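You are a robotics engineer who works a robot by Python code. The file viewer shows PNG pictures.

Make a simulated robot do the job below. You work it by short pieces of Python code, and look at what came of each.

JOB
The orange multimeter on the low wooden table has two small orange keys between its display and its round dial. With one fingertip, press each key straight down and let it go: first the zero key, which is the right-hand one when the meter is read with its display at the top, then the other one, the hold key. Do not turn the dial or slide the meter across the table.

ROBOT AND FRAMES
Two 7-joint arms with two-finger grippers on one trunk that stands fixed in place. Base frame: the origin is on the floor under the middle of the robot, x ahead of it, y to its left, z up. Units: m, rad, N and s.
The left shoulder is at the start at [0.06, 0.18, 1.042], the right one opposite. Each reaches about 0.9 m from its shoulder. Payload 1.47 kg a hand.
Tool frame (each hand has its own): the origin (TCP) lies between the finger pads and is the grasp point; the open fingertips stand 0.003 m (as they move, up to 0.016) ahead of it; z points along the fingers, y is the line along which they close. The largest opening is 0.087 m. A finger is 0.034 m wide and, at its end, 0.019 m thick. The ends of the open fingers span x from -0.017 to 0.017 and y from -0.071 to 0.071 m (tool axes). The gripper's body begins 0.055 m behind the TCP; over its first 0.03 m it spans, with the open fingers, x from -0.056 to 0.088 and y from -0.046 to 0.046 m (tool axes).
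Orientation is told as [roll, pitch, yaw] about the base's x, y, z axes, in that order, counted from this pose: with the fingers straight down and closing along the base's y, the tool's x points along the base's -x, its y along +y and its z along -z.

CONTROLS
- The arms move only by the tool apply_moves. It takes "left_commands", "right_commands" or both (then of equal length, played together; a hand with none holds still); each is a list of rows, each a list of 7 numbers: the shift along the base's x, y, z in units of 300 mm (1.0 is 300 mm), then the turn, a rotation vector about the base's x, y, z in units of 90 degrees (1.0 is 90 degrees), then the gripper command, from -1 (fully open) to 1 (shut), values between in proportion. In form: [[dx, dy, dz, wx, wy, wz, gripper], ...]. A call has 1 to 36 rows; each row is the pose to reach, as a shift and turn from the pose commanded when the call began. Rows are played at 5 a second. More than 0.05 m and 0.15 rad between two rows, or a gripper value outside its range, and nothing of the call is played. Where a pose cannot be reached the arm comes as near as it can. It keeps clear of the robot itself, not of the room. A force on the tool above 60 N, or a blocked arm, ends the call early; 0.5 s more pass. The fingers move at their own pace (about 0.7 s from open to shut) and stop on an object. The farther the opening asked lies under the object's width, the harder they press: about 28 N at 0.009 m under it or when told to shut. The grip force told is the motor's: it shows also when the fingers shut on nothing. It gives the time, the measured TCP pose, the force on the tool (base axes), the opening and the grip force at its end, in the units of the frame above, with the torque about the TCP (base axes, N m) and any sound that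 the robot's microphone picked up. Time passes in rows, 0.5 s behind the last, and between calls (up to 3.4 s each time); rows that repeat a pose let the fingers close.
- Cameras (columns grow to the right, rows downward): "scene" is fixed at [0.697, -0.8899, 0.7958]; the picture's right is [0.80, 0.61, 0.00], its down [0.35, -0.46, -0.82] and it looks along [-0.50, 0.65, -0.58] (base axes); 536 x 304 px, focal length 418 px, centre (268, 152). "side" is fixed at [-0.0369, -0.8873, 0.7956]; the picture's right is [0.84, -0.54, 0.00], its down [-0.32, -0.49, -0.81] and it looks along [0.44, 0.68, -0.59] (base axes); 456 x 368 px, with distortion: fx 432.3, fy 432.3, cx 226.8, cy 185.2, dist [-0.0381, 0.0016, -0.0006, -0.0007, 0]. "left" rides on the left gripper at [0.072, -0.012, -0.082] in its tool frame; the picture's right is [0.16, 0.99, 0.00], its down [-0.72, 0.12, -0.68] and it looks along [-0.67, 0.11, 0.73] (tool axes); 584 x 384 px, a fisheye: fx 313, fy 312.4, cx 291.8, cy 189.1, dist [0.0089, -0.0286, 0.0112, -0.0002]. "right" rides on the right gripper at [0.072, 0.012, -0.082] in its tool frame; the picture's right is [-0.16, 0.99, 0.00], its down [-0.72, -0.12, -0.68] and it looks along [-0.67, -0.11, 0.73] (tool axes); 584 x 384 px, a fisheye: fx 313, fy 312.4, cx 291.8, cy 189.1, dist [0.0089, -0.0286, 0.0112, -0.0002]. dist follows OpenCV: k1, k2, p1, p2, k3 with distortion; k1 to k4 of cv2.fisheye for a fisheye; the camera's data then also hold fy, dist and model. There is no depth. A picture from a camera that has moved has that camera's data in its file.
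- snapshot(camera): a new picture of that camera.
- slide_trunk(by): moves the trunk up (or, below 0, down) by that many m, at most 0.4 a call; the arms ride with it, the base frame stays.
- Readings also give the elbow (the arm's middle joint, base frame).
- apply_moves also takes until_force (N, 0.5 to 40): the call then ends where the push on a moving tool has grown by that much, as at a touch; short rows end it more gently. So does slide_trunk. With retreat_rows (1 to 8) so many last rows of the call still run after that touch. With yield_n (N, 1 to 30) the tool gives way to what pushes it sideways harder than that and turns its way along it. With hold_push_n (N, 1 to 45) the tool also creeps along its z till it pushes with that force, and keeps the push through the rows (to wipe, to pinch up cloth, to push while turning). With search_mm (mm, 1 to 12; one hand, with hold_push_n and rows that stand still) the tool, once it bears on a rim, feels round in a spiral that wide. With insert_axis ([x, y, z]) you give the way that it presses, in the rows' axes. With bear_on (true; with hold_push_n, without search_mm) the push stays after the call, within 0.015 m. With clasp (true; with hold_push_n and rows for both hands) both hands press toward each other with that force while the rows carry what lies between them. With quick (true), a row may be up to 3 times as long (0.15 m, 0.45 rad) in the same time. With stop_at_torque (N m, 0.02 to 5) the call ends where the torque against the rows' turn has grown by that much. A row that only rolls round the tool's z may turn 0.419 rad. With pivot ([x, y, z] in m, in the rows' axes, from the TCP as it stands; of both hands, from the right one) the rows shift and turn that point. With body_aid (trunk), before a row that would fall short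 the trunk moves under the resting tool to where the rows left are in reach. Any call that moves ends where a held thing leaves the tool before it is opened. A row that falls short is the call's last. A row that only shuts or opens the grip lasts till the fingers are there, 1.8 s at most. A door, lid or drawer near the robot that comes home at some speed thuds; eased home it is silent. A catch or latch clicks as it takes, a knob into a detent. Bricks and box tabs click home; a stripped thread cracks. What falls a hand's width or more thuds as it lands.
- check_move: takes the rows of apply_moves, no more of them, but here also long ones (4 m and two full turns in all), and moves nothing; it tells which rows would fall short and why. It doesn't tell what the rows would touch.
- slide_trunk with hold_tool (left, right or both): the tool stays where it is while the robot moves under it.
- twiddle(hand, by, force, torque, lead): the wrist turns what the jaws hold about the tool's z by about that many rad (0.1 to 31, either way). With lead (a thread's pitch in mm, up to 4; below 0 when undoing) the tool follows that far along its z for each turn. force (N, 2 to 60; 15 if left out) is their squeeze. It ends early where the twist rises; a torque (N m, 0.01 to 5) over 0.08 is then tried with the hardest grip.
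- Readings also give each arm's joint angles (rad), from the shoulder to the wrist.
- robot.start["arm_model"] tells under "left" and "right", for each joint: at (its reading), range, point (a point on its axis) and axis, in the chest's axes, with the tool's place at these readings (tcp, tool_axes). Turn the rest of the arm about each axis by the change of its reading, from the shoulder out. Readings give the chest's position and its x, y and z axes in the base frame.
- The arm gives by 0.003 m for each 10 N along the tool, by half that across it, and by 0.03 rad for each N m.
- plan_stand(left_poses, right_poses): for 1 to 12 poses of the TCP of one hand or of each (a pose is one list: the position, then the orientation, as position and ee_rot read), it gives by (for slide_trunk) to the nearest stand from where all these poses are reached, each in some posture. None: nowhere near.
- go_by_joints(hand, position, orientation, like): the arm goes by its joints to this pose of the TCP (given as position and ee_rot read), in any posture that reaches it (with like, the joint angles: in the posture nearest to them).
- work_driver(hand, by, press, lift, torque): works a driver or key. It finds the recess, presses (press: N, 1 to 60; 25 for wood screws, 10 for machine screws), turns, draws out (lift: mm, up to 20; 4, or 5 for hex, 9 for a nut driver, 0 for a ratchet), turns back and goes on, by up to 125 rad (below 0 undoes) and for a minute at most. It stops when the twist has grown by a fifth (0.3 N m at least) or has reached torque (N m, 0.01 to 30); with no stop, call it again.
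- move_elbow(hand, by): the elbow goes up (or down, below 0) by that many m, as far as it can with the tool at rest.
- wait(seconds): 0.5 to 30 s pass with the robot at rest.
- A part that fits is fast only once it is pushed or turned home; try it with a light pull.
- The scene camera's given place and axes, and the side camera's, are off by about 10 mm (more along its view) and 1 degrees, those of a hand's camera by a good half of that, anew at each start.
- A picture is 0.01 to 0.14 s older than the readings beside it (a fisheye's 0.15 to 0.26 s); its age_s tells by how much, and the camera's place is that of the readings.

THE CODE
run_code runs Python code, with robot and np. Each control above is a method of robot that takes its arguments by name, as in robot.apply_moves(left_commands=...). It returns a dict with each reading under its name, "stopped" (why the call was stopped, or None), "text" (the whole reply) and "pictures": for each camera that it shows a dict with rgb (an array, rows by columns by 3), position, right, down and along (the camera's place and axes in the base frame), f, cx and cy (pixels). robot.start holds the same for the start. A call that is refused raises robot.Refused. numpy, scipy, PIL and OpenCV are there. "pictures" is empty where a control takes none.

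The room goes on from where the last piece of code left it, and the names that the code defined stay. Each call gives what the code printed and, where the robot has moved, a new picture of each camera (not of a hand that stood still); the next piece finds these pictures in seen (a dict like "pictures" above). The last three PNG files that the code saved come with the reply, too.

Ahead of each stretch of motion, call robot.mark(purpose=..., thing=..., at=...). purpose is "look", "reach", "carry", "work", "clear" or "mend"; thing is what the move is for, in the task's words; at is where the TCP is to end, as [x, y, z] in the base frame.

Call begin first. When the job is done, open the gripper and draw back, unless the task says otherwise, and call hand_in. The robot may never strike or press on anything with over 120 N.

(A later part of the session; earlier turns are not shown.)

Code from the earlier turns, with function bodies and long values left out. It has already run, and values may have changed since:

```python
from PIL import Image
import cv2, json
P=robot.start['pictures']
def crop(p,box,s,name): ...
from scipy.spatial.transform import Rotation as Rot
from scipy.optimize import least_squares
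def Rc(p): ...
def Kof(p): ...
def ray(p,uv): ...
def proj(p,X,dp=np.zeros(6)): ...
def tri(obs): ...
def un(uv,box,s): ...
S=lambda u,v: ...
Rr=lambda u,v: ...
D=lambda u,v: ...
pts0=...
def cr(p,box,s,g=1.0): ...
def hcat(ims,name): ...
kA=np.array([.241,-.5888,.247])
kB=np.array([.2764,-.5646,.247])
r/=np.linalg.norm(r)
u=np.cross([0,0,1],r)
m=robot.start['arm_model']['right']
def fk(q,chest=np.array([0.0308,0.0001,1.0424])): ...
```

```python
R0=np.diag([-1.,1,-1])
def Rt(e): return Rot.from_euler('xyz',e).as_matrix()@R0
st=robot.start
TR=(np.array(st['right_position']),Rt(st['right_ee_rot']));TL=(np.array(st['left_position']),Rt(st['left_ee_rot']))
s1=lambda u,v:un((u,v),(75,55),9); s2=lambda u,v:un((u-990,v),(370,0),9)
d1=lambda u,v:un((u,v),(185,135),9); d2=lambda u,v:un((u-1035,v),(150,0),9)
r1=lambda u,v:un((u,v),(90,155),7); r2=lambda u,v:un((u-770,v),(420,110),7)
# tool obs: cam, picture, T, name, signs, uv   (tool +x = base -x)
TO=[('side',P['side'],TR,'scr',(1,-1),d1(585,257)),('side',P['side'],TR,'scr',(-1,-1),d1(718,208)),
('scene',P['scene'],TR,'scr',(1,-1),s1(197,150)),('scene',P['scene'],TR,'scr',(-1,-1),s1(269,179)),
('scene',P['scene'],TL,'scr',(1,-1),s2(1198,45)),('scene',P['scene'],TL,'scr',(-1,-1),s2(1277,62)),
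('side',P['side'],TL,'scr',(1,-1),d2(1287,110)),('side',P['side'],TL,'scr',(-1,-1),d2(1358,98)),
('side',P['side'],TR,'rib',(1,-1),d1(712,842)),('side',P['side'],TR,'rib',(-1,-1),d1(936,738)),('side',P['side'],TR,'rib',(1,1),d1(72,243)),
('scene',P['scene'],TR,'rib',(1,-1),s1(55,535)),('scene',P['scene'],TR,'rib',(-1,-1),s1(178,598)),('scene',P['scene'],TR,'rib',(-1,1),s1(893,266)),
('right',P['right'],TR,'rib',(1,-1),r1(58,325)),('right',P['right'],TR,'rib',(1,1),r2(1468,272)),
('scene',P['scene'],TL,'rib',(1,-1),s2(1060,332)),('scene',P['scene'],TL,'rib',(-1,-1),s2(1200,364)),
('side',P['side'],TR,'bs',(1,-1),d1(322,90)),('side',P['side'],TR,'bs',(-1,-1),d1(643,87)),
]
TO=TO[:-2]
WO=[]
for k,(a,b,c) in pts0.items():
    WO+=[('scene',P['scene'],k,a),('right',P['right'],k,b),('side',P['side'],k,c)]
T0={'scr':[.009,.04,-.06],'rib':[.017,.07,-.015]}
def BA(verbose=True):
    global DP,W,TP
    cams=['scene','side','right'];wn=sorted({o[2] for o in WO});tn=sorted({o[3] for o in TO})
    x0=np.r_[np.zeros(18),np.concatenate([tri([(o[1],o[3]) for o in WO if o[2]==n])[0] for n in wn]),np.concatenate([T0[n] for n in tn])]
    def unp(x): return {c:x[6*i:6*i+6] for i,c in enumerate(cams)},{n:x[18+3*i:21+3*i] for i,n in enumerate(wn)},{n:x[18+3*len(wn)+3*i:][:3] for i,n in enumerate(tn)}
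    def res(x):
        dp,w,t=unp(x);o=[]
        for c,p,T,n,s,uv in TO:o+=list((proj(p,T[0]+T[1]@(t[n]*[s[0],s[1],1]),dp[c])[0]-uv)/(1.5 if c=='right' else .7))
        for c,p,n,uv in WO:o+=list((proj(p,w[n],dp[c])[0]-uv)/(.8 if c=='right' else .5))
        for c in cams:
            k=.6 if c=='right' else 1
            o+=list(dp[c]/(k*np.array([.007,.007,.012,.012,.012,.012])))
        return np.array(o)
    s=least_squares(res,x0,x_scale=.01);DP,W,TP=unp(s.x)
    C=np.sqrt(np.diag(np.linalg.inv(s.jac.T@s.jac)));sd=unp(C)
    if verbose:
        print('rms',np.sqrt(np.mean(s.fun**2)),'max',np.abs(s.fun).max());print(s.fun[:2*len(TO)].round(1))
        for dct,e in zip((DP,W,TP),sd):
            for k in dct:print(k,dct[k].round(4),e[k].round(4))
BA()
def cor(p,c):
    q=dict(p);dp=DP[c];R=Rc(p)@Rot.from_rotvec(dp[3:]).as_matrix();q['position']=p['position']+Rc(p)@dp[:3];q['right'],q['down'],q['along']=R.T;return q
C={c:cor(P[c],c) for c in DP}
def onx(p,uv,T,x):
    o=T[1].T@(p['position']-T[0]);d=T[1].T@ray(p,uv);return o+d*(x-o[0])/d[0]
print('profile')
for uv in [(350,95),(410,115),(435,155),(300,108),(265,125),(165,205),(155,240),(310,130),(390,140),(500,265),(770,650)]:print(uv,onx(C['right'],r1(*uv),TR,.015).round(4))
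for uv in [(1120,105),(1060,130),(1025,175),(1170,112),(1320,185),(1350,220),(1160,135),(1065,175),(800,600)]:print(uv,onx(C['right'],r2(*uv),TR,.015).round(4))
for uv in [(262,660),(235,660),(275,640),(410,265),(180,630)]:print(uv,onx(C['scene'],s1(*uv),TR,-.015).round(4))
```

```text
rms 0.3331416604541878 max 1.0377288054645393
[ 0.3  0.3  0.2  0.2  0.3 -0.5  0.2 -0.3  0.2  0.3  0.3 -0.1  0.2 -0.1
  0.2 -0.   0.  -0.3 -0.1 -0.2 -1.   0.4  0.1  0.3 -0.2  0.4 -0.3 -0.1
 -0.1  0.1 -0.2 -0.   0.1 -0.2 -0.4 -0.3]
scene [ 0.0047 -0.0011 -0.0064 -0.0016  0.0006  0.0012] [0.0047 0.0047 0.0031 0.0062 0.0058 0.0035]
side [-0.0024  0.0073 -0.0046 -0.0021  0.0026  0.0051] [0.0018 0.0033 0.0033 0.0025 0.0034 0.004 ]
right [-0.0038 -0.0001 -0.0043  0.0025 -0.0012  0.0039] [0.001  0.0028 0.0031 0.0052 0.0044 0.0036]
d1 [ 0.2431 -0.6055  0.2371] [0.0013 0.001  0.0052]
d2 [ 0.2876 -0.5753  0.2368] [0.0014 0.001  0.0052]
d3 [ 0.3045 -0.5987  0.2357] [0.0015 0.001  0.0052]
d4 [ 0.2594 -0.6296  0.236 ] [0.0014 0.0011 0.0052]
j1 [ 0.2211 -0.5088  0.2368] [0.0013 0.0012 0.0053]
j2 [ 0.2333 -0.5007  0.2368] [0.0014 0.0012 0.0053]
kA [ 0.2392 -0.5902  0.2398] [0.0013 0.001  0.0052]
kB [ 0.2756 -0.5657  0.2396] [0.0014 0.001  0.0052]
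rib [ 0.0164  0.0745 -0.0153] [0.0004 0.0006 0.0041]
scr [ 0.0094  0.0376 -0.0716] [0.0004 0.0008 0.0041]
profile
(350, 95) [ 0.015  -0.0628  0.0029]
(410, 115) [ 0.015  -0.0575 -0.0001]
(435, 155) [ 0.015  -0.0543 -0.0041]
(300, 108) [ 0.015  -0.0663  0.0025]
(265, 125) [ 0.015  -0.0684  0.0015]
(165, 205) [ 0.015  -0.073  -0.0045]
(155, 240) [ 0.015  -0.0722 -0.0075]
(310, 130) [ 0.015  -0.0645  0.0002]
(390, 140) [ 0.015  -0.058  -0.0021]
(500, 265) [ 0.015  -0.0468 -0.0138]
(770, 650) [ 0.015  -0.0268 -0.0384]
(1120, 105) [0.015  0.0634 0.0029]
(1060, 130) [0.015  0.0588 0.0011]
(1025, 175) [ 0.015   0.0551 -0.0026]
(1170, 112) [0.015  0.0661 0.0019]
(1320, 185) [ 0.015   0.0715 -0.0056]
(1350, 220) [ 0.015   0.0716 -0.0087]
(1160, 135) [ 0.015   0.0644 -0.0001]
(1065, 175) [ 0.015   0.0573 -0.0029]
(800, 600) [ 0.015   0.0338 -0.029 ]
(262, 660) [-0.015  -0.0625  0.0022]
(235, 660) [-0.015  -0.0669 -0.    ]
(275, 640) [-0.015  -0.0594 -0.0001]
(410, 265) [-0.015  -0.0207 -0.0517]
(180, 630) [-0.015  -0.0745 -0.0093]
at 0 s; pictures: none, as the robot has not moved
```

```python
t3=lambda u,v:np.array([u/3-.5,v/3-.5])
for n,o in {'paddle':[('scene',t3(290,800)),('right',t3(505,290))],'lever root':[('scene',t3(60,725)),('right',t3(232,105))],
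 'grinder':[('right',t3(780,677)),('side',t3(1188,820)),('scene',t3(648,905))],
 'box':[('scene',t3(683,675)),('right',t3(1100,350)),('side',t3(808,793))],
 'blackloop':[('scene',S(365,115)),('right',Rr(848,78)),('side',D(45,330))],
 'red bend':[('scene',S(220,297)),('right',Rr(435,122))],
 'dialmark in':[('scene',S(467,350)),('right',Rr(683,524)),('side',D(427,306))],
 'dialmark out':[('scene',S(368,371)),('right',Rr(558,472)),('side',D(430,390))],
 'spool':[('scene',t3(825,773)),('right',t3(1096,538)),('side',t3(951,733))],
 }.items():
    X,e=tri([(C[c],uv) for c,uv in o]);print(n,X.round(4),e)
def onz(p,uv,z):
    d=ray(p,uv);return p['position']+d*(z-p['position'][2])/d[2]
for z in (.4,.45,.5,.55):
    print(z,'side lid',[onz(C['side'],t3(*q),z)[:2].round(3) for q in [(200,822),(760,975)]],'scene lid',[onz(C['scene'],t3(*q),z)[:2].round(3) for q in [(125,208),(5,350)]],'right',onz(C['right'],t3(40,120),z)[:2].round(3))
kA,kB=W['kA'],W['kB'];r=(kA-kB);r[2]=0;r/=np.linalg.norm(r);u=np.cross([0,0,1],r);print(r,u)
def Rgoal(th):
    Rv=np.array([r,-u,[0,0,-1]]).T
    return Rot.from_rotvec(r*np.radians(th)).as_matrix()@Rv
tipL=np.array([0,.014,.015])
for th in (15,20,25,30):
    R=Rgoal(th);e=Rot.from_matrix(R@R0).as_euler('xyz')
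    ps=[list(k-R@tipL+[0,0,dz])+list(e) for k in (kA,kB) for dz in(-.01,.03)]
    print(th,np.linalg.det(R).round(2),R[:,2].round(2),e.round(3),robot.plan_stand(right_poses=ps)['text'])
```

```text
paddle [ 0.2234 -0.7075  0.2716] [array([ 0.4, -0. ]), array([-0.5, -0.1])]
lever root [ 0.1179 -0.7625  0.3063] [array([1.6, 0.3]), array([-2.1, -0.2])]
grinder [ 0.4267 -0.6501  0.2875] [array([-0.2,  0.8]), array([-1.3, -0.5]), array([-0.5,  1.2])]
box [ 0.3049 -0.493   0.2406] [array([-0.4,  0.4]), array([ 0.8, -0.1]), array([ 0.2, -0.2])]
blackloop [ 0.1728 -0.5135  0.2521] [array([-0.7,  0.3]), array([1.5, 0.6]), array([0. , 0.1])]
red bend [ 0.1766 -0.5675  0.2389] [array([-3.8,  1.2]), array([6.6, 2.3])]
dialmark in [ 0.2407 -0.5464  0.2477] [array([-0.2,  0.2]), array([0.3, 0.2]), array([-0.1, -0.1])]
dialmark out [ 0.2291 -0.5635  0.2482] [array([-0.5,  0.3]), array([0.9, 0.1]), array([ 0.1, -0.1])]
spool [ 0.4161 -0.4946  0.23  ] [array([-0.3,  0.3]), array([0.6, 0.3]), array([0.1, 0.1])]
0.4 side lid [array([-0.011, -0.487]), array([ 0.135, -0.669])] scene lid [array([-0.261, -0.49 ]), array([-0.114, -0.65 ])] right [ 0.094 -0.744]
0.45 side lid [array([-0.015, -0.539]), array([ 0.113, -0.698])] scene lid [array([-0.141, -0.54 ]), array([-0.012, -0.68 ])] right [ 0.099 -0.687]
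0.5 side lid [array([-0.019, -0.59 ]), array([ 0.09 , -0.726])] scene lid [array([-0.02, -0.59]), array([ 0.09, -0.71])] right [ 0.104 -0.63 ]
0.55 side lid [array([-0.023, -0.642]), array([ 0.067, -0.755])] scene lid [array([ 0.1 , -0.64]), array([ 0.192, -0.74 ])] right [ 0.109 -0.573]
[-0.82840678 -0.56012696  0.        ] [ 0.56012696 -0.82840678  0.        ]
15 1.0 [ 0.14 -0.21 -0.97] [-0.262  0.     0.595] by: None
20 1.0 [ 0.19 -0.28 -0.94] [-0.349  0.     0.595] by: None
25 1.0 [ 0.24 -0.35 -0.91] [-0.436  0.     0.595] by: None
30 1.0 [ 0.28 -0.41 -0.87] [-0.524  0.     0.595] by: None
at 0 s; pictures: scene, side
```

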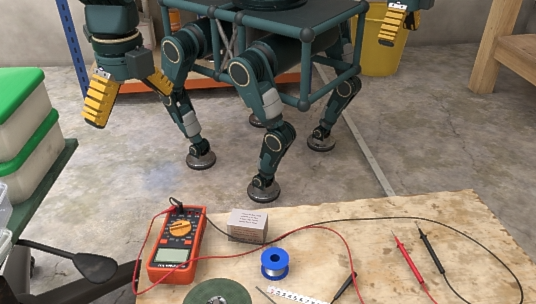

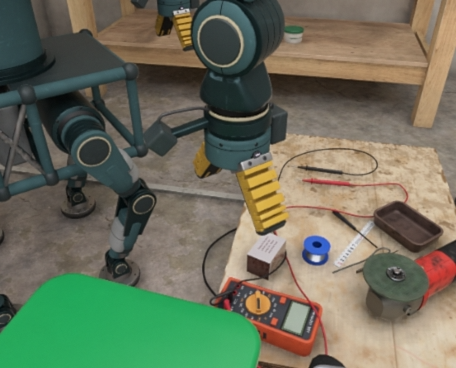

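```python
def rowto(p,R,p0,Rs,g): return list((p-p0)/.3)+list(Rot.from_matrix(R@Rs.T).as_rotvec()/(np.pi/2))+[g]
for th in (0,15,25,35):
    R=Rgoal(th);e=Rot.from_matrix(R@R0).as_euler('xyz')
    for dz in (0.06,0.03,0.015,0,-.01):
        print(th,dz,[robot.plan_stand(right_poses=[list(k-R@tipL+[0,0,dz])+list(e)])['text'] for k in (kA,kB)])
    print(robot.check_move(right_commands=[rowto(kA-R@tipL+[0,0,dz],R,*TR,1) for dz in (.1,.05,.03,.015,0,-.01)])['text'])
```

```text
0 0.06 ['by: None', 'by: None']
0 0.03 ['by: None', 'by: None']
0 0.015 ['by: None', 'by: None']
0 0 ['by: None', 'by: None']
0 -0.01 ['by: None', 'by: None']
right hand would fall short: row 2, 3, 4, 5, 6 (row 2: the arm is stretched; short by 0.014 m and 0.0 rad; no clear posture reaches the last pose from here; with body_aid the robot looks for a place from which the rows are in reach)
15 0.06 ['by: None', 'by: None']
15 0.03 ['by: None', 'by: None']
15 0.015 ['by: None', 'by: None']
15 0 ['by: None', 'by: None']
15 -0.01 ['by: None', 'by: None']
right hand would fall short: row 4, 5, 6 (row 4: joint 2 at its end (1 is at the shoulder); short by 0.009 m and 0.0 rad; no clear posture reaches the last pose from here; with body_aid the robot looks for a place from which the rows are in reach)
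25 0.06 ['by: 0.0', 'by: 0.0']
25 0.03 ['by: None', 'by: None']
25 0.015 ['by: None', 'by: None']
25 0 ['by: None', 'by: None']
25 -0.01 ['by: None', 'by: None']
right hand would fall short: row 5, 6 (row 5: joint 2 at its end (1 is at the shoulder); short by 0.014 m and 0.0 rad; no clear posture reaches the last pose from here; with body_aid the robot looks for a place from which the rows are in reach)
35 0.06 ['by: 0.0', 'by: 0.0']
35 0.03 ['by: None', 'by: None']
35 0.015 ['by: None', 'by: None']
35 0 ['by: None', 'by: None']
35 -0.01 ['by: None', 'by: None']
right hand would fall short: row 5, 6 (row 5: joint 2 at its end (1 is at the shoulder); short by 0.016 m and 0.0 rad; no clear posture reaches the last pose from here; with body_aid the robot looks for a place from which the rows are in reach)
at 0 s; pictures: scene, side
```

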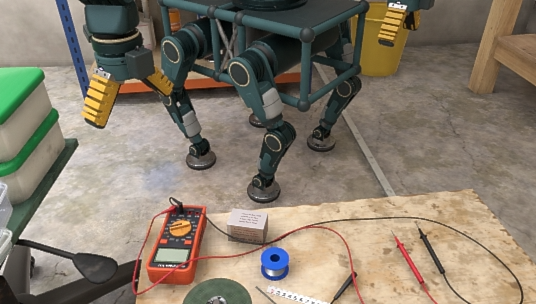

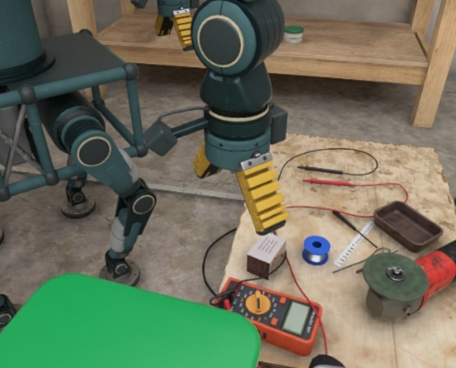

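```python
from scipy.optimize import minimize
rng_=np.array(m['range'])
def lowest(xy,R,tip,dzt,marg=0.0,q0=None):
    ch=np.array([0.0308,0.0001,1.0424+dzt])
    def f(q):p,Rq,_=fk(q,ch);return (p+Rq@tip)[2]
    def c(q):p,Rq,_=fk(q,ch);return np.r_[(p+Rq@tip)[:2]-xy,.2*Rot.from_matrix(Rq@R.T).as_rotvec()]
    s=minimize(f,q0 if q0 is not None else [1.1,1.8,-.1,.8,-.2,-.1,-1.5],constraints={'type':'eq','fun':c},bounds=[(a+marg,b-marg) for a,b in rng_],method='SLSQP',options=dict(maxiter=300,ftol=1e-9))
    return round(s.fun,4),s.x.round(2),round(np.abs(c(s.x)).max(),4),fk(s.x,ch)[2][3].round(3)
for th in (0,10,15,20,25,35):
    for dzt in (0,-.041):
        print(th,dzt,*lowest(kA[:2],Rgoal(th),tipL,dzt),'|',lowest(kB[:2],Rgoal(th),tipL,dzt)[0],'| marg',lowest(kA[:2],Rgoal(th),tipL,dzt,.05)[0])
```

```text
0 0 0.3034 [ 1.28  2.    0.19  0.21 -0.42  0.61 -1.68] 0.0 [ 0.158 -0.399  0.766] | 0.2985 | marg 0.3034
0 -0.041 0.2624 [ 1.28  2.    0.19  0.21 -0.42  0.61 -1.68] 0.0 [ 0.158 -0.399  0.725] | 0.2575 | marg 0.2624
10 0 0.2752 [ 1.3   2.06  0.17  0.22 -0.35  0.37 -1.74] 0.0 [ 0.147 -0.384  0.751] | 0.2707 | marg 0.2763
10 -0.041 0.2342 [ 1.3   2.06  0.17  0.22 -0.35  0.37 -1.74] 0.0 [ 0.147 -0.384  0.71 ] | 0.2297 | marg 0.2353
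15 0 0.2654 [ 1.3   2.06  0.01  0.27 -0.04  0.22 -1.89] 0.0 [ 0.143 -0.384  0.75 ] | 0.2616 | marg 0.2678
15 -0.041 0.2244 [ 1.3   2.06  0.01  0.27 -0.04  0.22 -1.89] 0.0 [ 0.143 -0.384  0.709] | 0.2206 | marg 0.2268
20 0 0.2588 [ 1.31  2.06  0.01  0.33  0.34  0.09 -2.27] 0.0 [ 0.14  -0.385  0.75 ] | 0.2557 | marg 0.2623
20 -0.041 0.2178 [ 1.31  2.06  0.01  0.33  0.34  0.09 -2.27] 0.0 [ 0.14  -0.385  0.709] | 0.2147 | marg 0.2213
25 0 0.2554 [ 1.32  2.06 -0.    0.39 -0.94 -0.09 -1.  ] 0.0 [ 0.136 -0.386  0.75 ] | 0.2527 | marg 0.2598
25 -0.041 0.2144 [ 1.32  2.06 -0.    0.39 -0.94 -0.09 -1.  ] 0.0 [ 0.136 -0.386  0.709] | 0.2117 | marg 0.2188
35 0 0.2569 [ 1.34  2.06  0.    0.48 -0.46 -0.35 -1.5 ] 0.0 [ 0.129 -0.388  0.749] | 0.2552 | marg 0.2629
35 -0.041 0.2159 [ 1.34  2.06  0.    0.48 -0.46 -0.35 -1.5 ] 0.0 [ 0.129 -0.388  0.708] | 0.2142 | marg 0.2219
at 0 s; pictures: none, as the robot has not moved
```

```python
RG=Rgoal(25)
hov=kA-r*.008+[0,0,.045]-RG@tipL
robot.mark(purpose='reach',thing='zero key of the multimeter',at=[float(x) for x in hov])
o=robot.slide_trunk(by=-0.04);print(o['text'])
p0=np.array(o['right_position']);Rs=Rt(o['right_ee_rot'])
n=10;rows=[]
rv=Rot.from_matrix(RG@Rs.T).as_rotvec()
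for i in range(1,n+1):
    t=i/n;s=t*t*(3-2*t)
    rows.append(list((hov-p0)*s/.3)+list(rv*s/(np.pi/2))+[min(1,-1+2*i/6)])
ck=robot.check_move(right_commands=rows+[rowto(hov-[0,0,.055],RG,p0,Rs,1)])['text'];print(ck)
if 'would fall short' not in ck:
    o=robot.apply_moves(right_commands=rows);print(o['text']);cmd=hov.copy();O1=o
```

```text
t: 1.1
left_position: [0.3929, -0.0155, 0.4461]
left_ee_rot: [0.001, 0.001, 0.0]
left_wrist_force: [-0.2, 1.0, -1.0]
left_ft_torque: [0.0, -0.01, 0.0]
left_gripper_width: 0.0869
left_gripper_force: 0.1
left_joint angles: [-0.175, 1.665, 0.0, 1.651, 1.274, -0.361, -1.07]
left_elbow: [0.4103, 0.0966, 0.9554]
right_position: [0.187, -0.5621, 0.442]
right_ee_rot: [-0.001, -0.001, 0.0]
right_wrist_force: [0.5, -0.5, -0.9]
right_ft_torque: [0.01, 0.02, -0.02]
right_gripper_width: 0.0868
right_gripper_force: 0.2
right_joint angles: [1.229, 1.223, -0.115, 1.587, -0.213, 0.002, -1.037]
right_elbow: [0.1737, -0.5262, 0.972]
trunk travel left (down, up): [-0.001, 0.229]
chest position: [0.0287, -0.0004, 1.0031]
chest axes: [[1.0, 0.0, 0.0001], [0.0, 1.0, 0.0], [-0.0001, 0.0, 1.0]]
every row is in reach
t: 3.6
left_position: [0.3938, -0.0166, 0.4452]
left_ee_rot: [0.001, 0.001, 0.0]
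left_wrist_force: [-0.8, -0.4, -1.3]
left_ft_torque: [0.03, -0.01, 0.0]
left_gripper_width: 0.0869
left_gripper_force: 0.0
left_joint angles: [-0.173, 1.665, 0.0, 1.649, 1.272, -0.361, -1.07]
left_elbow: [0.417, 0.0957, 0.9558]
right_position: [0.2508, -0.5899, 0.3039]
right_ee_rot: [-0.438, 0.005, 0.592]
right_wrist_force: [0.0, -0.2, 0.9]
right_ft_torque: [0.03, -0.01, -0.01]
right_gripper_width: 0.0001
right_gripper_force: 19.1
right_joint angles: [1.093, 1.721, -0.337, 1.056, -0.309, -0.407, -1.216]
right_elbow: [0.2107, -0.4483, 0.8091]
right joints allow a turn about the tool's z of: [6.283, -2.793]
trunk travel left (down, up): [-0.001, 0.229]
chest position: [0.029, -0.0004, 1.003]
chest axes: [[1.0, 0.0, -0.0002], [0.0, 1.0, -0.0001], [0.0002, 0.0001, 1.0]]
at 4 s; pictures: scene, right, left, side
```

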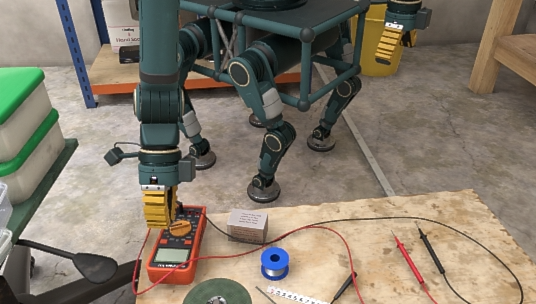

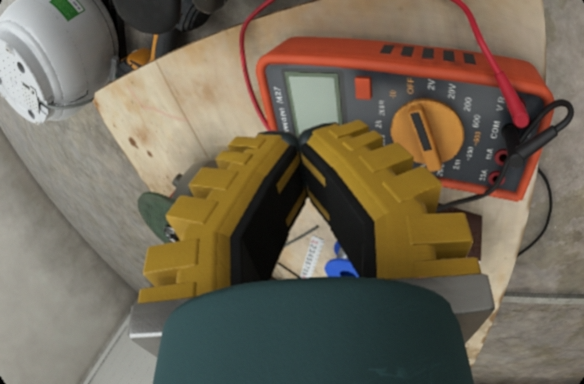

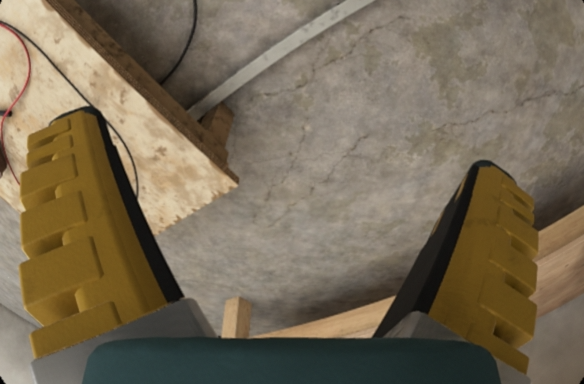

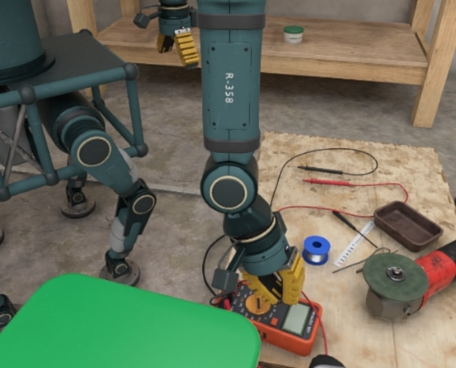

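```python
P1={k:dict(v) for k,v in seen.items()}
print({a:b for a,b in P1['right'].items() if a!='rgb'})
cr(P1['right'],(230,20,500,230),6,.75).save('a.png')
hcat([cr(P1['scene'],(125,170,215,290),10,.7)],'b.png')
hcat([cr(P1['side'],(215,240,335,360),10,.7)],'c.png')
```

```text
{'position': array([ 0.1651, -0.5932,  0.3749]), 'right': array([-0.3697,  0.8292, -0.4191]), 'down': array([0.5005, 0.5578, 0.6621]), 'along': array([ 0.7829,  0.035 , -0.6212]), 'f': 313.0, 'cx': 291.8, 'cy': 189.1, 'fy': 312.4, 'dist': array([ 0.0089, -0.0286,  0.0112, -0.0002]), 'model': 'fisheye', 'age_s': 0.235}
at 4 s; pictures: a.png, b.png, c.png
```

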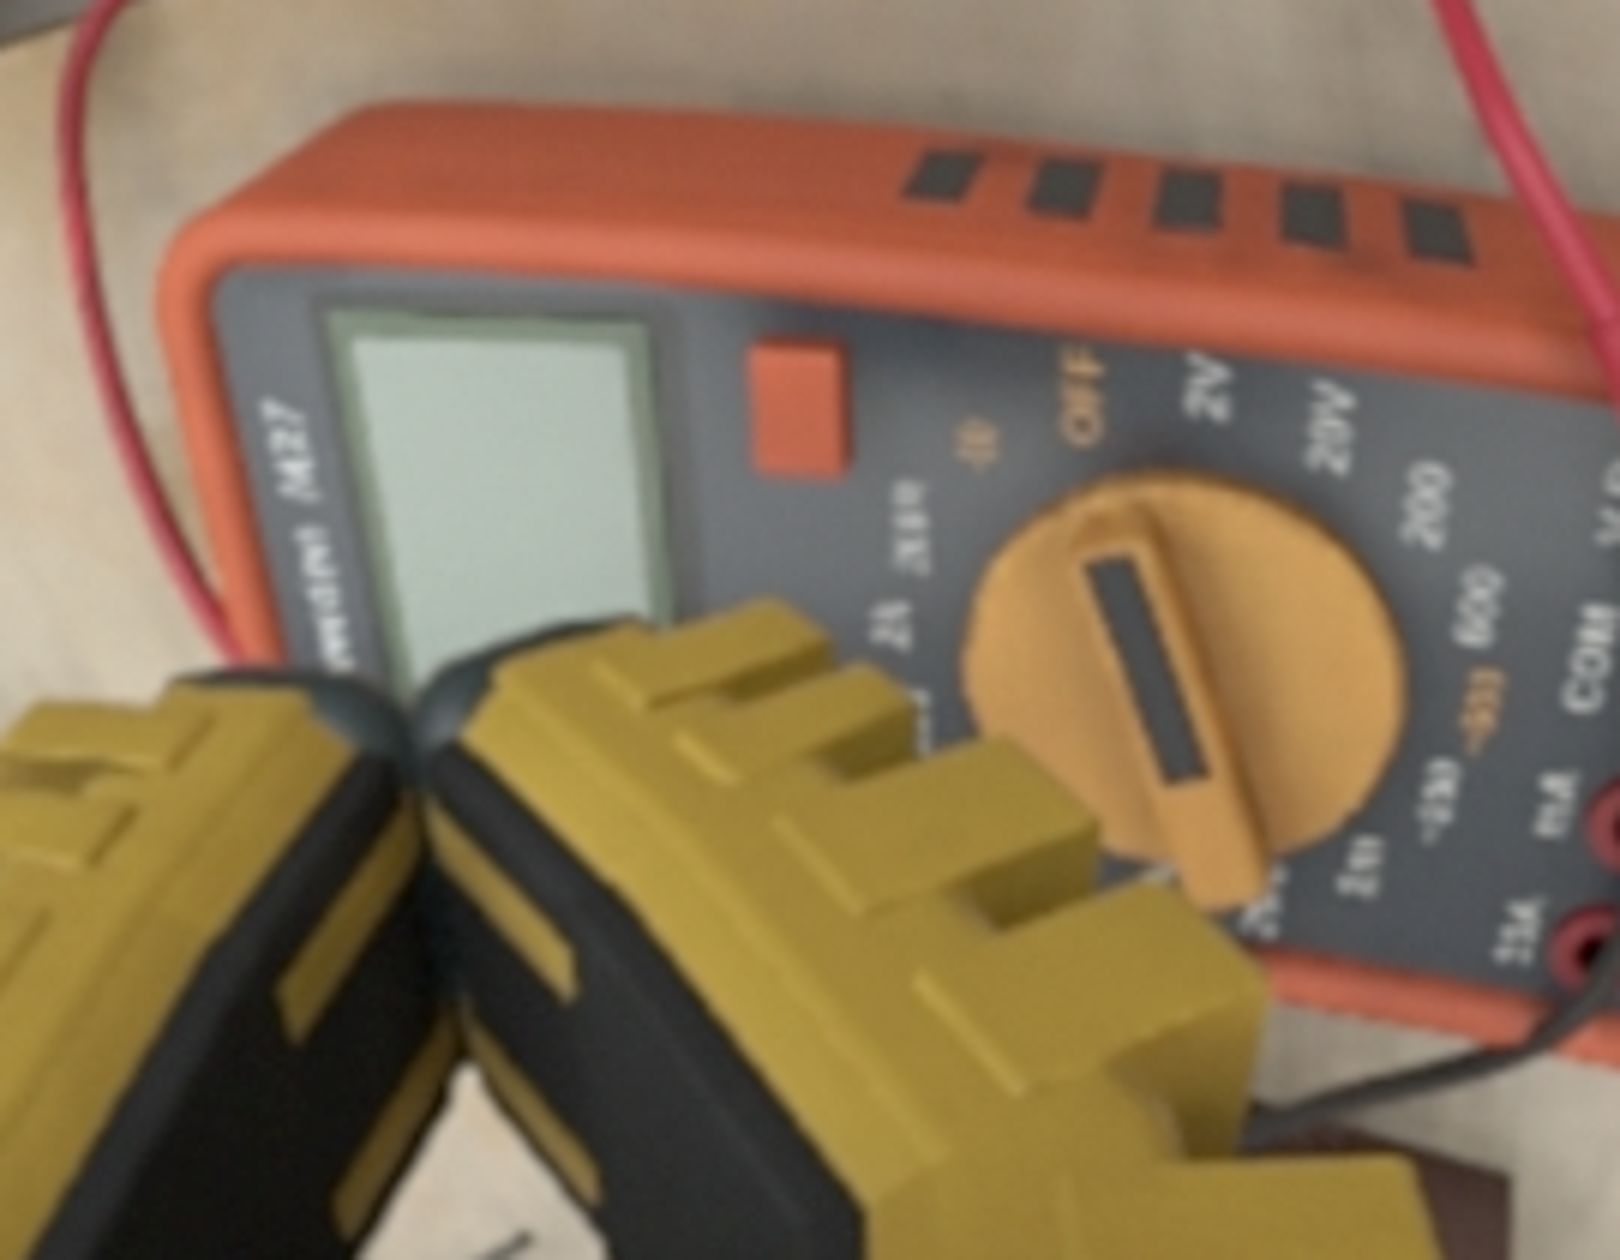

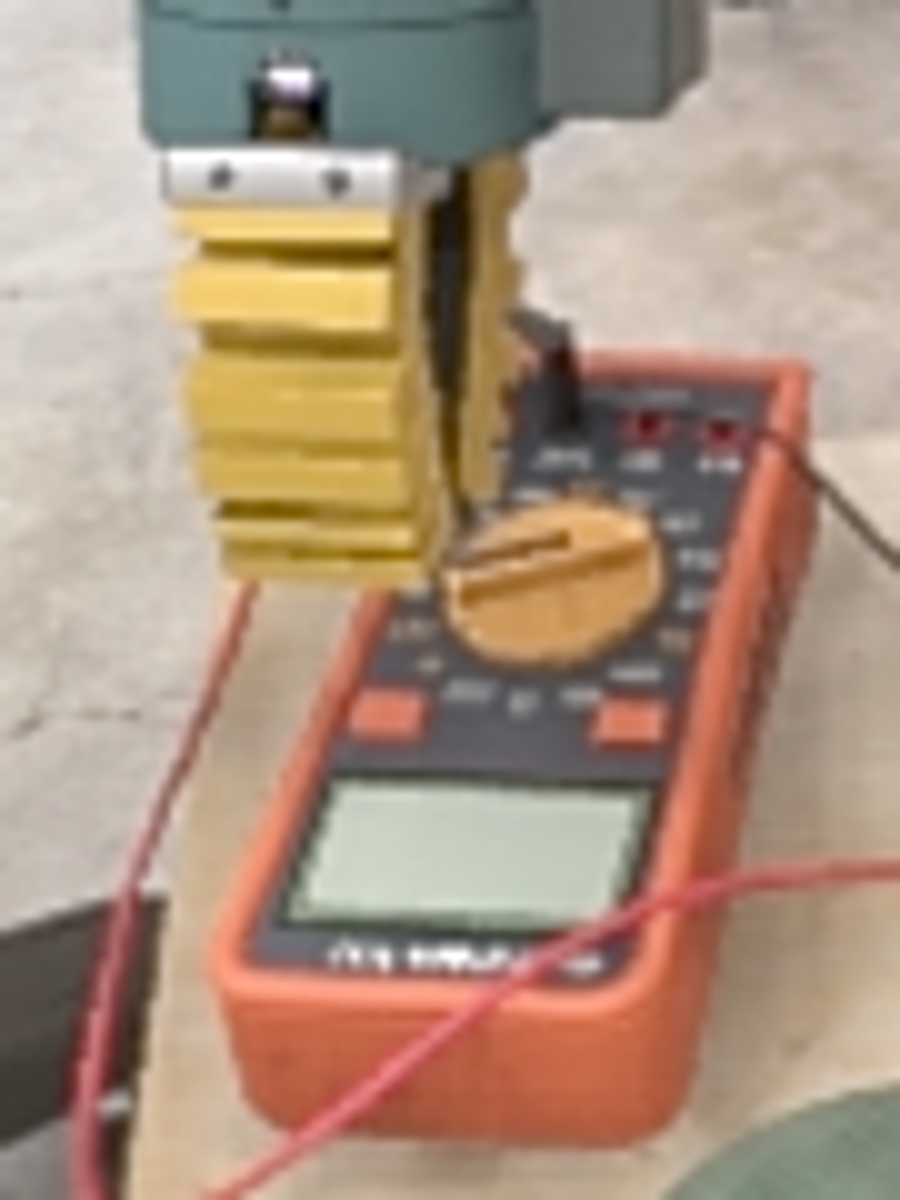

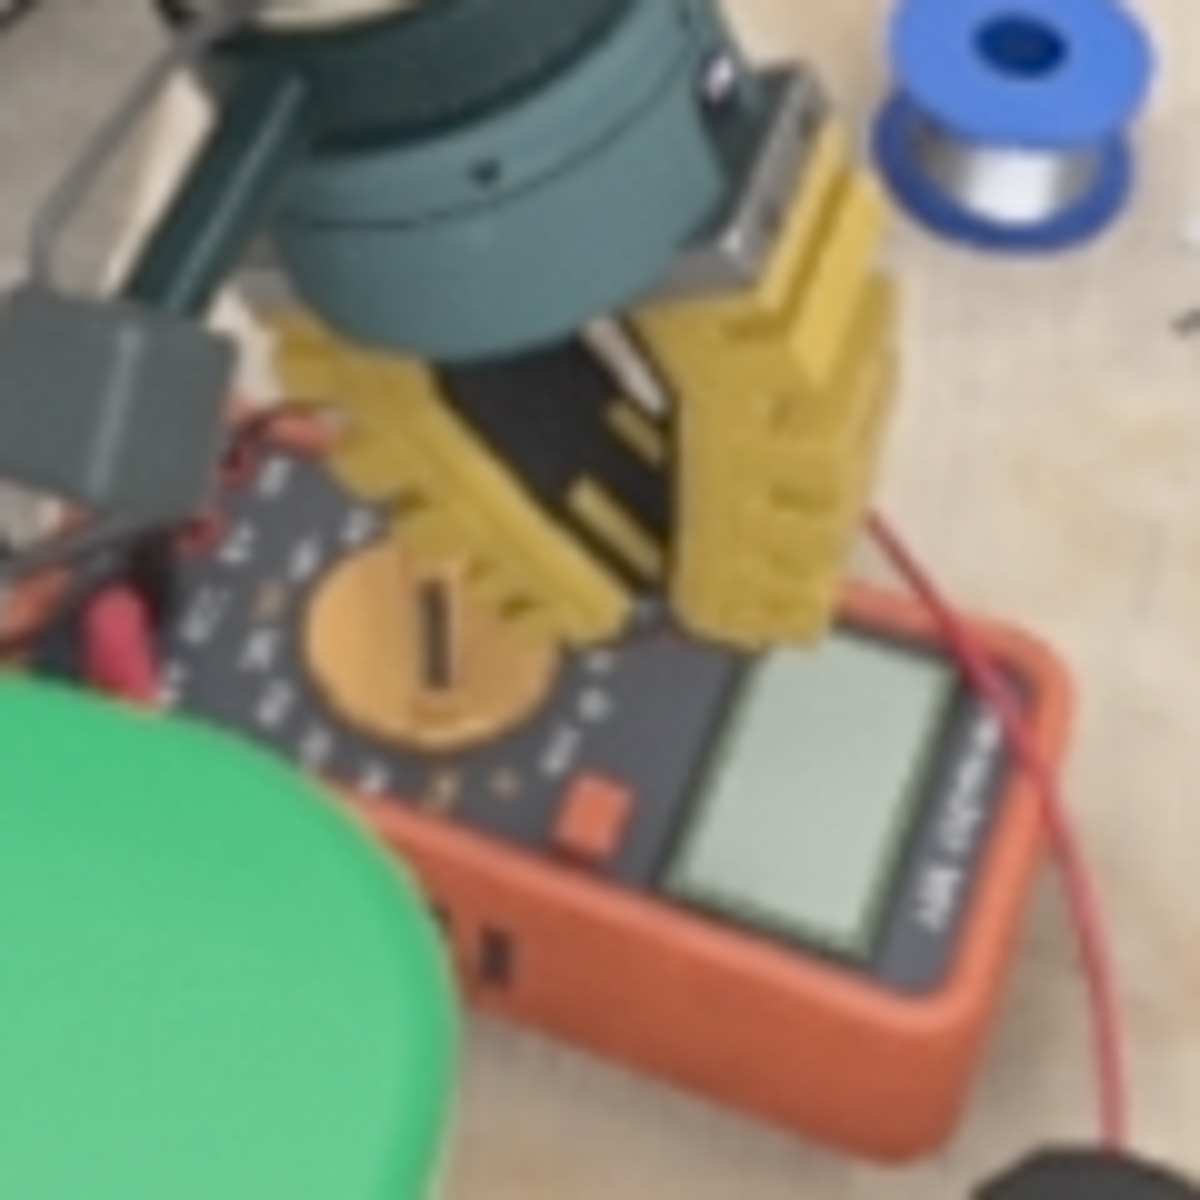

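```python
T1=(np.array(O1['right_position']),Rt(O1['right_ee_rot']))
a1=lambda u,v:un((u,v),(230,20),6); b1=lambda u,v:un((u,v),(125,170),10); c1=lambda u,v:un((u,v),(215,240),10)
WO+=[('right',P1['right'],'kA',a1(798,413)),('right',P1['right'],'d1',a1(628,346)),('right',P1['right'],'d4',a1(348,336)),('right',P1['right'],'j2',a1(1595,955)),
('right',P1['right'],'mi',a1(1189,782)),('right',P1['right'],'mo',a1(1107,558)),
('scene',P['scene'],'mi',S(467,350)),('right',P['right'],'mi',Rr(683,524)),('side',P['side'],'mi',D(427,306)),
('scene',P['scene'],'mo',S(368,371)),('right',P['right'],'mo',Rr(558,472)),('side',P['side'],'mo',D(430,390)),
('right',P1['right'],'buzz',a1(977,444)),('right',P['right'],'buzz',Rr(486,484)),('side',P['side'],'buzz',D(483,466)),('scene',P['scene'],'buzz',S(342,462)),
('right',P1['right'],'off',a1(1082,396)),('right',P['right'],'off',Rr(500,425)),('side',P['side'],'off',D(433,473)),('scene',P['scene'],'off',S(328,433)),
('right',P1['right'],'2A',a1(893,624)),('right',P['right'],'2A',Rr(531,594)),('side',P['side'],'2A',D(555,404)),('scene',P['scene'],'2A',S(426,496)),
]
T0['scr2']=[.009,.04,-.06];T0['rib2']=[.017,.027,.013]
TO+=[('scene',P1['scene'],T1,'scr2',(1,-1),b1(221,177)),('scene',P1['scene'],T1,'scr2',(-1,-1),b1(337,181)),
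('right',P1['right'],T1,'rib2',(1,1),a1(778,596)),('right',P1['right'],T1,'rib2',(1,-1),a1(38,703)),
('side',P1['side'],T1,'rib2',(1,-1),c1(825,645)),('scene',P1['scene'],T1,'rib2',(1,-1),b1(225,578)),('scene',P1['scene'],T1,'rib2',(-1,-1),b1(425,588))]
BA()
C={c:cor(P[c],c) for c in DP};C1={c:cor(P1[c],c) for c in DP}
kA,kB=W['kA'],W['kB'];r=(kA-kB);r[2]=0;r/=np.linalg.norm(r);u=np.cross([0,0,1],r);print(r,u)
mid=(kA+kB)/2;M=np.array([r,u,[0,0,1]])
mm=lambda X:(M@(X-mid)*1000).round(1)
for k in W:print(k,mm(W[k]))
print('profile')
prof={}
for n,uv in dict(meet=(412,725),cap0=(440,675),cap1=(500,648),cap2=(570,625),cap3=(630,615),y0=(495,672),y1=(625,622),y2=(665,630),rib1a=(778,596),rib1b=(830,638),rib2a=(868,663),rib2b=(912,702),rib3a=(1005,735),rib3b=(1097,820),rib4a=(1165,882),rib4b=(1265,985),in0=(460,742),in1=(620,890),in2=(865,1210),Lcap=(190,675),Lcap1=(330,675),Lrib=(38,703)).items():
    x=onx(C1['right'],a1(*uv),T1,.0165 if 'rib' in n else .0155);prof[n]=x;print(n,(x*1000).round(1),mm(T1[0]+T1[1]@x))
print('key corners',[mm(onz(C1['right'],a1(*q),kA[2])) for q in [(748,348),(843,350),(846,478),(752,473)]])
print('dial',[mm(onz(C1['right'],a1(*q),kA[2])) for q in [(962,660),(1405,690),(1170,478)]])
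```

```text
rms 0.4598827251959554 max 1.9393908044127102
[ 0.3  0.1  0.2  0.1  0.3 -0.6  0.1 -0.3  0.4  0.6  0.5  0.3  0.3 -0.1
  0.3  0.  -0.2 -0.2  0.1 -0.1 -1.1  0.3 -0.5 -0.2 -0.8  0.2 -0.9 -0.4
 -0.1  0.3 -0.9 -0.2 -0.2  0.  -0.6  0.1  0.  -0.1 -0.   0.1  0.2  0.6
 -0.1  0.2 -0.5  0.6  0.1  0.3  0.8  0.3]
scene [ 0.0078 -0.0055 -0.0086 -0.0077 -0.0013 -0.0036] [0.004  0.0036 0.0017 0.0048 0.005  0.0024]
side [-0.0038  0.0076 -0.0048 -0.0014  0.0054  0.0011] [0.0015 0.0022 0.0021 0.0017 0.0027 0.0028]
right [-0.0039 -0.0007 -0.0047 -0.0022  0.0009  0.0059] [0.0006 0.0016 0.0015 0.0033 0.0031 0.0033]
2A [ 0.2558 -0.5715  0.2338] [0.001  0.0008 0.0021]
buzz [ 0.2353 -0.5759  0.234 ] [0.0009 0.0008 0.0022]
d1 [ 0.2455 -0.6052  0.2361] [0.0009 0.0008 0.0021]
d2 [ 0.2896 -0.5749  0.2355] [0.0011 0.0009 0.0021]
d3 [ 0.3067 -0.5984  0.2345] [0.0011 0.0009 0.0021]
d4 [ 0.2619 -0.6286  0.2342] [0.001  0.0008 0.002 ]
j1 [ 0.2228 -0.5082  0.2351] [0.001  0.001  0.0023]
j2 [ 0.235  -0.5     0.2352] [0.001  0.001  0.0022]
kA [ 0.241  -0.5899  0.2382] [0.0009 0.0008 0.0021]
kB [ 0.2776 -0.5652  0.2382] [0.001  0.0009 0.0021]
mi [ 0.2424 -0.5458  0.2464] [0.0009 0.0008 0.0021]
mo [ 0.2306 -0.5637  0.2465] [0.0009 0.0008 0.0022]
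off [ 0.2261 -0.5716  0.2333] [0.0009 0.0008 0.0022]
rib [ 0.0166  0.0744 -0.0153] [0.0004 0.0005 0.0021]
rib2 [0.0171 0.0233 0.0123] [0.0006 0.0004 0.002 ]
scr [ 0.0094  0.037  -0.0714] [0.0004 0.0008 0.0021]
scr2 [ 0.0092  0.044  -0.0626] [0.0008 0.0028 0.0023]
[-0.82883454 -0.5594938   0.        ] [ 0.5594938  -0.82883454  0.        ]
2A [-0.5 -7.  -4.4]
buzz [ 18.9 -14.8  -4.2]
d1 [26.9 15.2 -2.1]
d2 [-26.7  14.8  -2.7]
d3 [-27.7  43.7  -3.7]
d4 [26.3 43.8 -3.9]
j1 [ -8.6 -77.9  -3. ]
j2 [-23.3 -77.9  -3. ]
kA [22.1 -0.  -0. ]
kB [-22.1  -0.    0. ]
mi [ -3.9 -35.8   8.2]
mo [ 16.  -27.5   8.3]
off [ 24.1 -23.5  -4.9]
profile
meet [15.5  0.2  6.2] [29.4  7.9 60.1]
cap0 [15.5  2.  11.3] [29.5  8.4 54.7]
cap1 [15.5  5.8 13.5] [29.5  5.9 51.1]
cap2 [15.5 10.4 15.1] [29.5  2.5 47.7]
cap3 [15.5 14.2 15.4] [29.5 -0.9 45.8]
y0 [15.5  5.4 10.8] [29.5  5.2 53.7]
y1 [15.5 13.8 14.7] [29.5 -0.8 46.7]
y2 [15.5 16.1 13.1] [29.5 -3.6 47. ]
rib1a [16.5 23.4 14. ] [30.5 -9.9 43.2]
rib1b [16.5 25.6  8.5] [ 30.5 -14.2  47.2]
rib2a [16.5 27.3  5.4] [ 30.4 -17.   49.4]
rib2b [16.5 28.9  0.9] [ 30.4 -20.3  52.7]
rib3a [16.5 33.3 -3.2] [ 30.4 -26.1  54.6]
rib3b [ 16.5  36.1 -11.5] [ 30.4 -32.1  60.9]
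rib4a [ 16.5  38.1 -17. ] [ 30.3 -36.3  65. ]
rib4b [ 16.5  40.6 -25.2] [ 30.3 -42.   71.3]
in0 [15.5  2.9  3.8] [29.4  4.4 61.1]
in1 [ 15.5  10.6 -11.4] [29.3 -9.  71.6]
in2 [ 15.5  19.  -34.6] [ 29.2 -26.4  89.1]
Lcap [ 15.5 -14.   15.5] [29.5 24.7 57.6]
Lcap1 [15.5 -4.9 13.1] [29.5 15.4 56. ]
Lrib [ 16.5 -23.6  13.4] [30.5 32.5 63.6]
key corners [array([27.9,  4. , -0. ]), array([28.4, -4.1, -0. ]), array([16.4, -4. , -0. ]), array([16. ,  4.4, -0. ])]
dial [array([ -0.6, -14.3,  -0. ]), array([  3.4, -53.6,  -0. ]), array([ 20. , -31.5,  -0. ])]
at 4 s; pictures: none, as the robot has not moved
```

```python
pr=[onx(C['right'],r2(*uv),TR,.015) for uv in [(800,600),(1025,175),(1060,130),(1120,105),(1170,112),(1320,185),(1350,220)]]
pl=[onx(C['right'],r1(*uv),TR,.015) for uv in [(435,155),(410,115),(350,95),(300,108),(265,125),(165,205),(155,240)]]
print((np.array(pr)*1000).round(1),(np.array(pl)*1000).round(1))
tipO=np.array([0,.0665,.0005])
R2=Rgoal(36)
print(lowest((kA-r*.008)[:2],R2,tipO,-.04),lowest((kB+r*.008)[:2],R2,tipO,-.04))
tgt=kA-r*.008+[0,0,.018]-R2@tipO
def path(p0,Rs,p1,R1,n,g):
    rv=Rot.from_matrix(R1@Rs.T).as_rotvec();rows=[]
    for i in range(1,n+1):
        t=i/n;s=t*t*(3-2*t)
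        rows.append([float(x) for x in list((p1-p0)*s/.3)+list(rv*s/(np.pi/2))+[g(i) if callable(g) else g]])
    return rows
rows=path(cmd,RG,tgt,R2,7,lambda i:max(-1,1-2*i/5))
ck=robot.check_move(right_commands=rows+[rowto(tgt-[0,0,.028],R2,cmd,RG,-1)])['text'];print(ck,tgt)
if 'would fall short' not in ck:
    robot.mark(purpose='reach',thing='zero key of the multimeter',at=[float(x) for x in tgt])
    o=robot.apply_moves(right_commands=rows);print(o['text']);cmd=tgt.copy();O2=o
```

```text
[[ 15.   34.1 -28.9]
 [ 15.   55.5  -2.5]
 [ 15.   59.3   1.1]
 [ 15.   63.9   3. ]
 [ 15.   66.5   2. ]
 [ 15.   72.   -5.5]
 [ 15.   72.1  -8.6]] [[ 15.  -54.4  -3.8]
 [ 15.  -57.6   0.2]
 [ 15.  -63.    3.2]
 [ 15.  -66.4   2.9]
 [ 15.  -68.5   1.8]
 [ 15.  -73.2  -4.1]
 [ 15.  -72.4  -7.1]]
(np.float64(0.2218), array([ 1.29,  2.06,  0.  ,  0.35, -0.53, -0.23, -1.37]), np.float64(0.0), array([ 0.144, -0.384,  0.711])) (np.float64(0.2199), array([ 1.24,  2.06,  0.  ,  0.37, -0.32, -0.24, -1.55]), np.float64(0.0), array([ 0.158, -0.38 ,  0.712]))
every row is in reach [ 0.27752606 -0.62981439  0.2956661 ]
t: 5.2
left_position: [0.3937, -0.0167, 0.4453]
left_ee_rot: [0.001, 0.001, 0.0]
left_wrist_force: [-0.9, -0.2, 0.3]
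left_ft_torque: [0.01, 0.01, 0.0]
left_gripper_width: 0.0869
left_gripper_force: 0.2
left_joint angles: [-0.173, 1.665, 0.0, 1.649, 1.272, -0.361, -1.07]
left_elbow: [0.417, 0.0957, 0.9558]
right_position: [0.2779, -0.6293, 0.2958]
right_ee_rot: [-0.625, -0.001, 0.594]
right_wrist_force: [0.3, -0.2, -1.4]
right_ft_torque: [0.02, 0.02, 0.02]
right_gripper_width: 0.0872
right_gripper_force: 0.0
right_joint angles: [1.117, 1.841, -0.368, 0.806, -0.234, -0.463, -1.237]
right_elbow: [0.1986, -0.4288, 0.7708]
right joints allow a turn about the tool's z of: [6.109, -2.443]
trunk travel left (down, up): [-0.001, 0.229]
chest position: [0.0288, -0.0004, 1.003]
chest axes: [[1.0, 0.0, 0.0], [0.0, 1.0, 0.0], [0.0, 0.0, 1.0]]
at 5 s; pictures: scene, right, side
```

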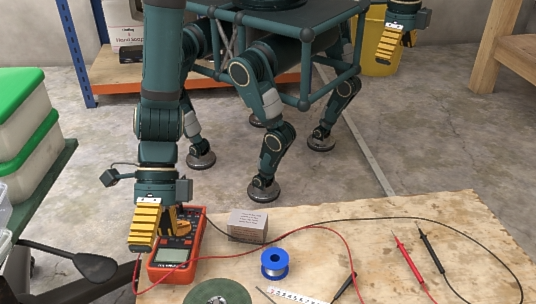

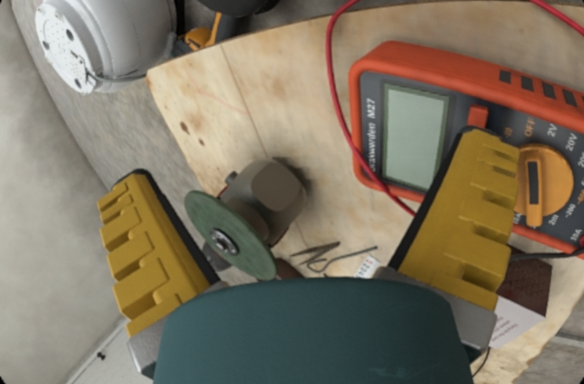

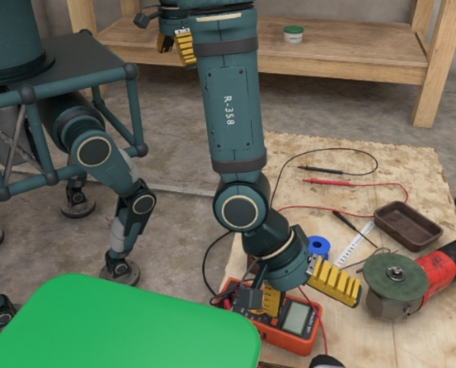

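```python
from PIL import ImageDraw
P2={k:dict(v) for k,v in seen.items()};T2=(np.array(O2['right_position']),Rt(O2['right_ee_rot']))
def ov(p,c,box,s,T,g=.75):
    im=cr(p,box,s,g);d=ImageDraw.Draw(im);q=cor(p,c)
    def poly(X,col):
        uv=(proj(q,X)+.5-box[:2])*s;d.line([tuple(x) for x in uv]+[tuple(uv[0])],fill=col,width=1)
    for k in (kA,kB):poly([k+r*a*.006+u*b*.004 for a,b in((1,1),(1,-1),(-1,-1),(-1,1))],'cyan')
    F=np.array([T[0]+T[1]@np.array(x) for x in[(.016,.0595,.005),(.016,.072,-.005),(-.016,.072,-.005),(-.016,.0595,.005)]])
    poly(F,'magenta');G=F.copy();G[:,2]=kA[2];poly(G,'lime')
    if c=='right':print([mm(x) for x in F])
    return im
ov(P2['right'],'right',(400,50,584,230),7,T2).save('a.png')
hcat([ov(P2['side'],'side',(235,270,325,350),10,T2),ov(P2['scene'],'scene',(140,205,210,285),10,T2)],'b.png')
```

```text
[array([29.4,  8. , 18.7]), array([29.5, -8. , 19.5]), array([-2.5, -8. , 19.6]), array([-2.6,  8. , 18.8])]
at 5 s; pictures: a.png, b.png
```

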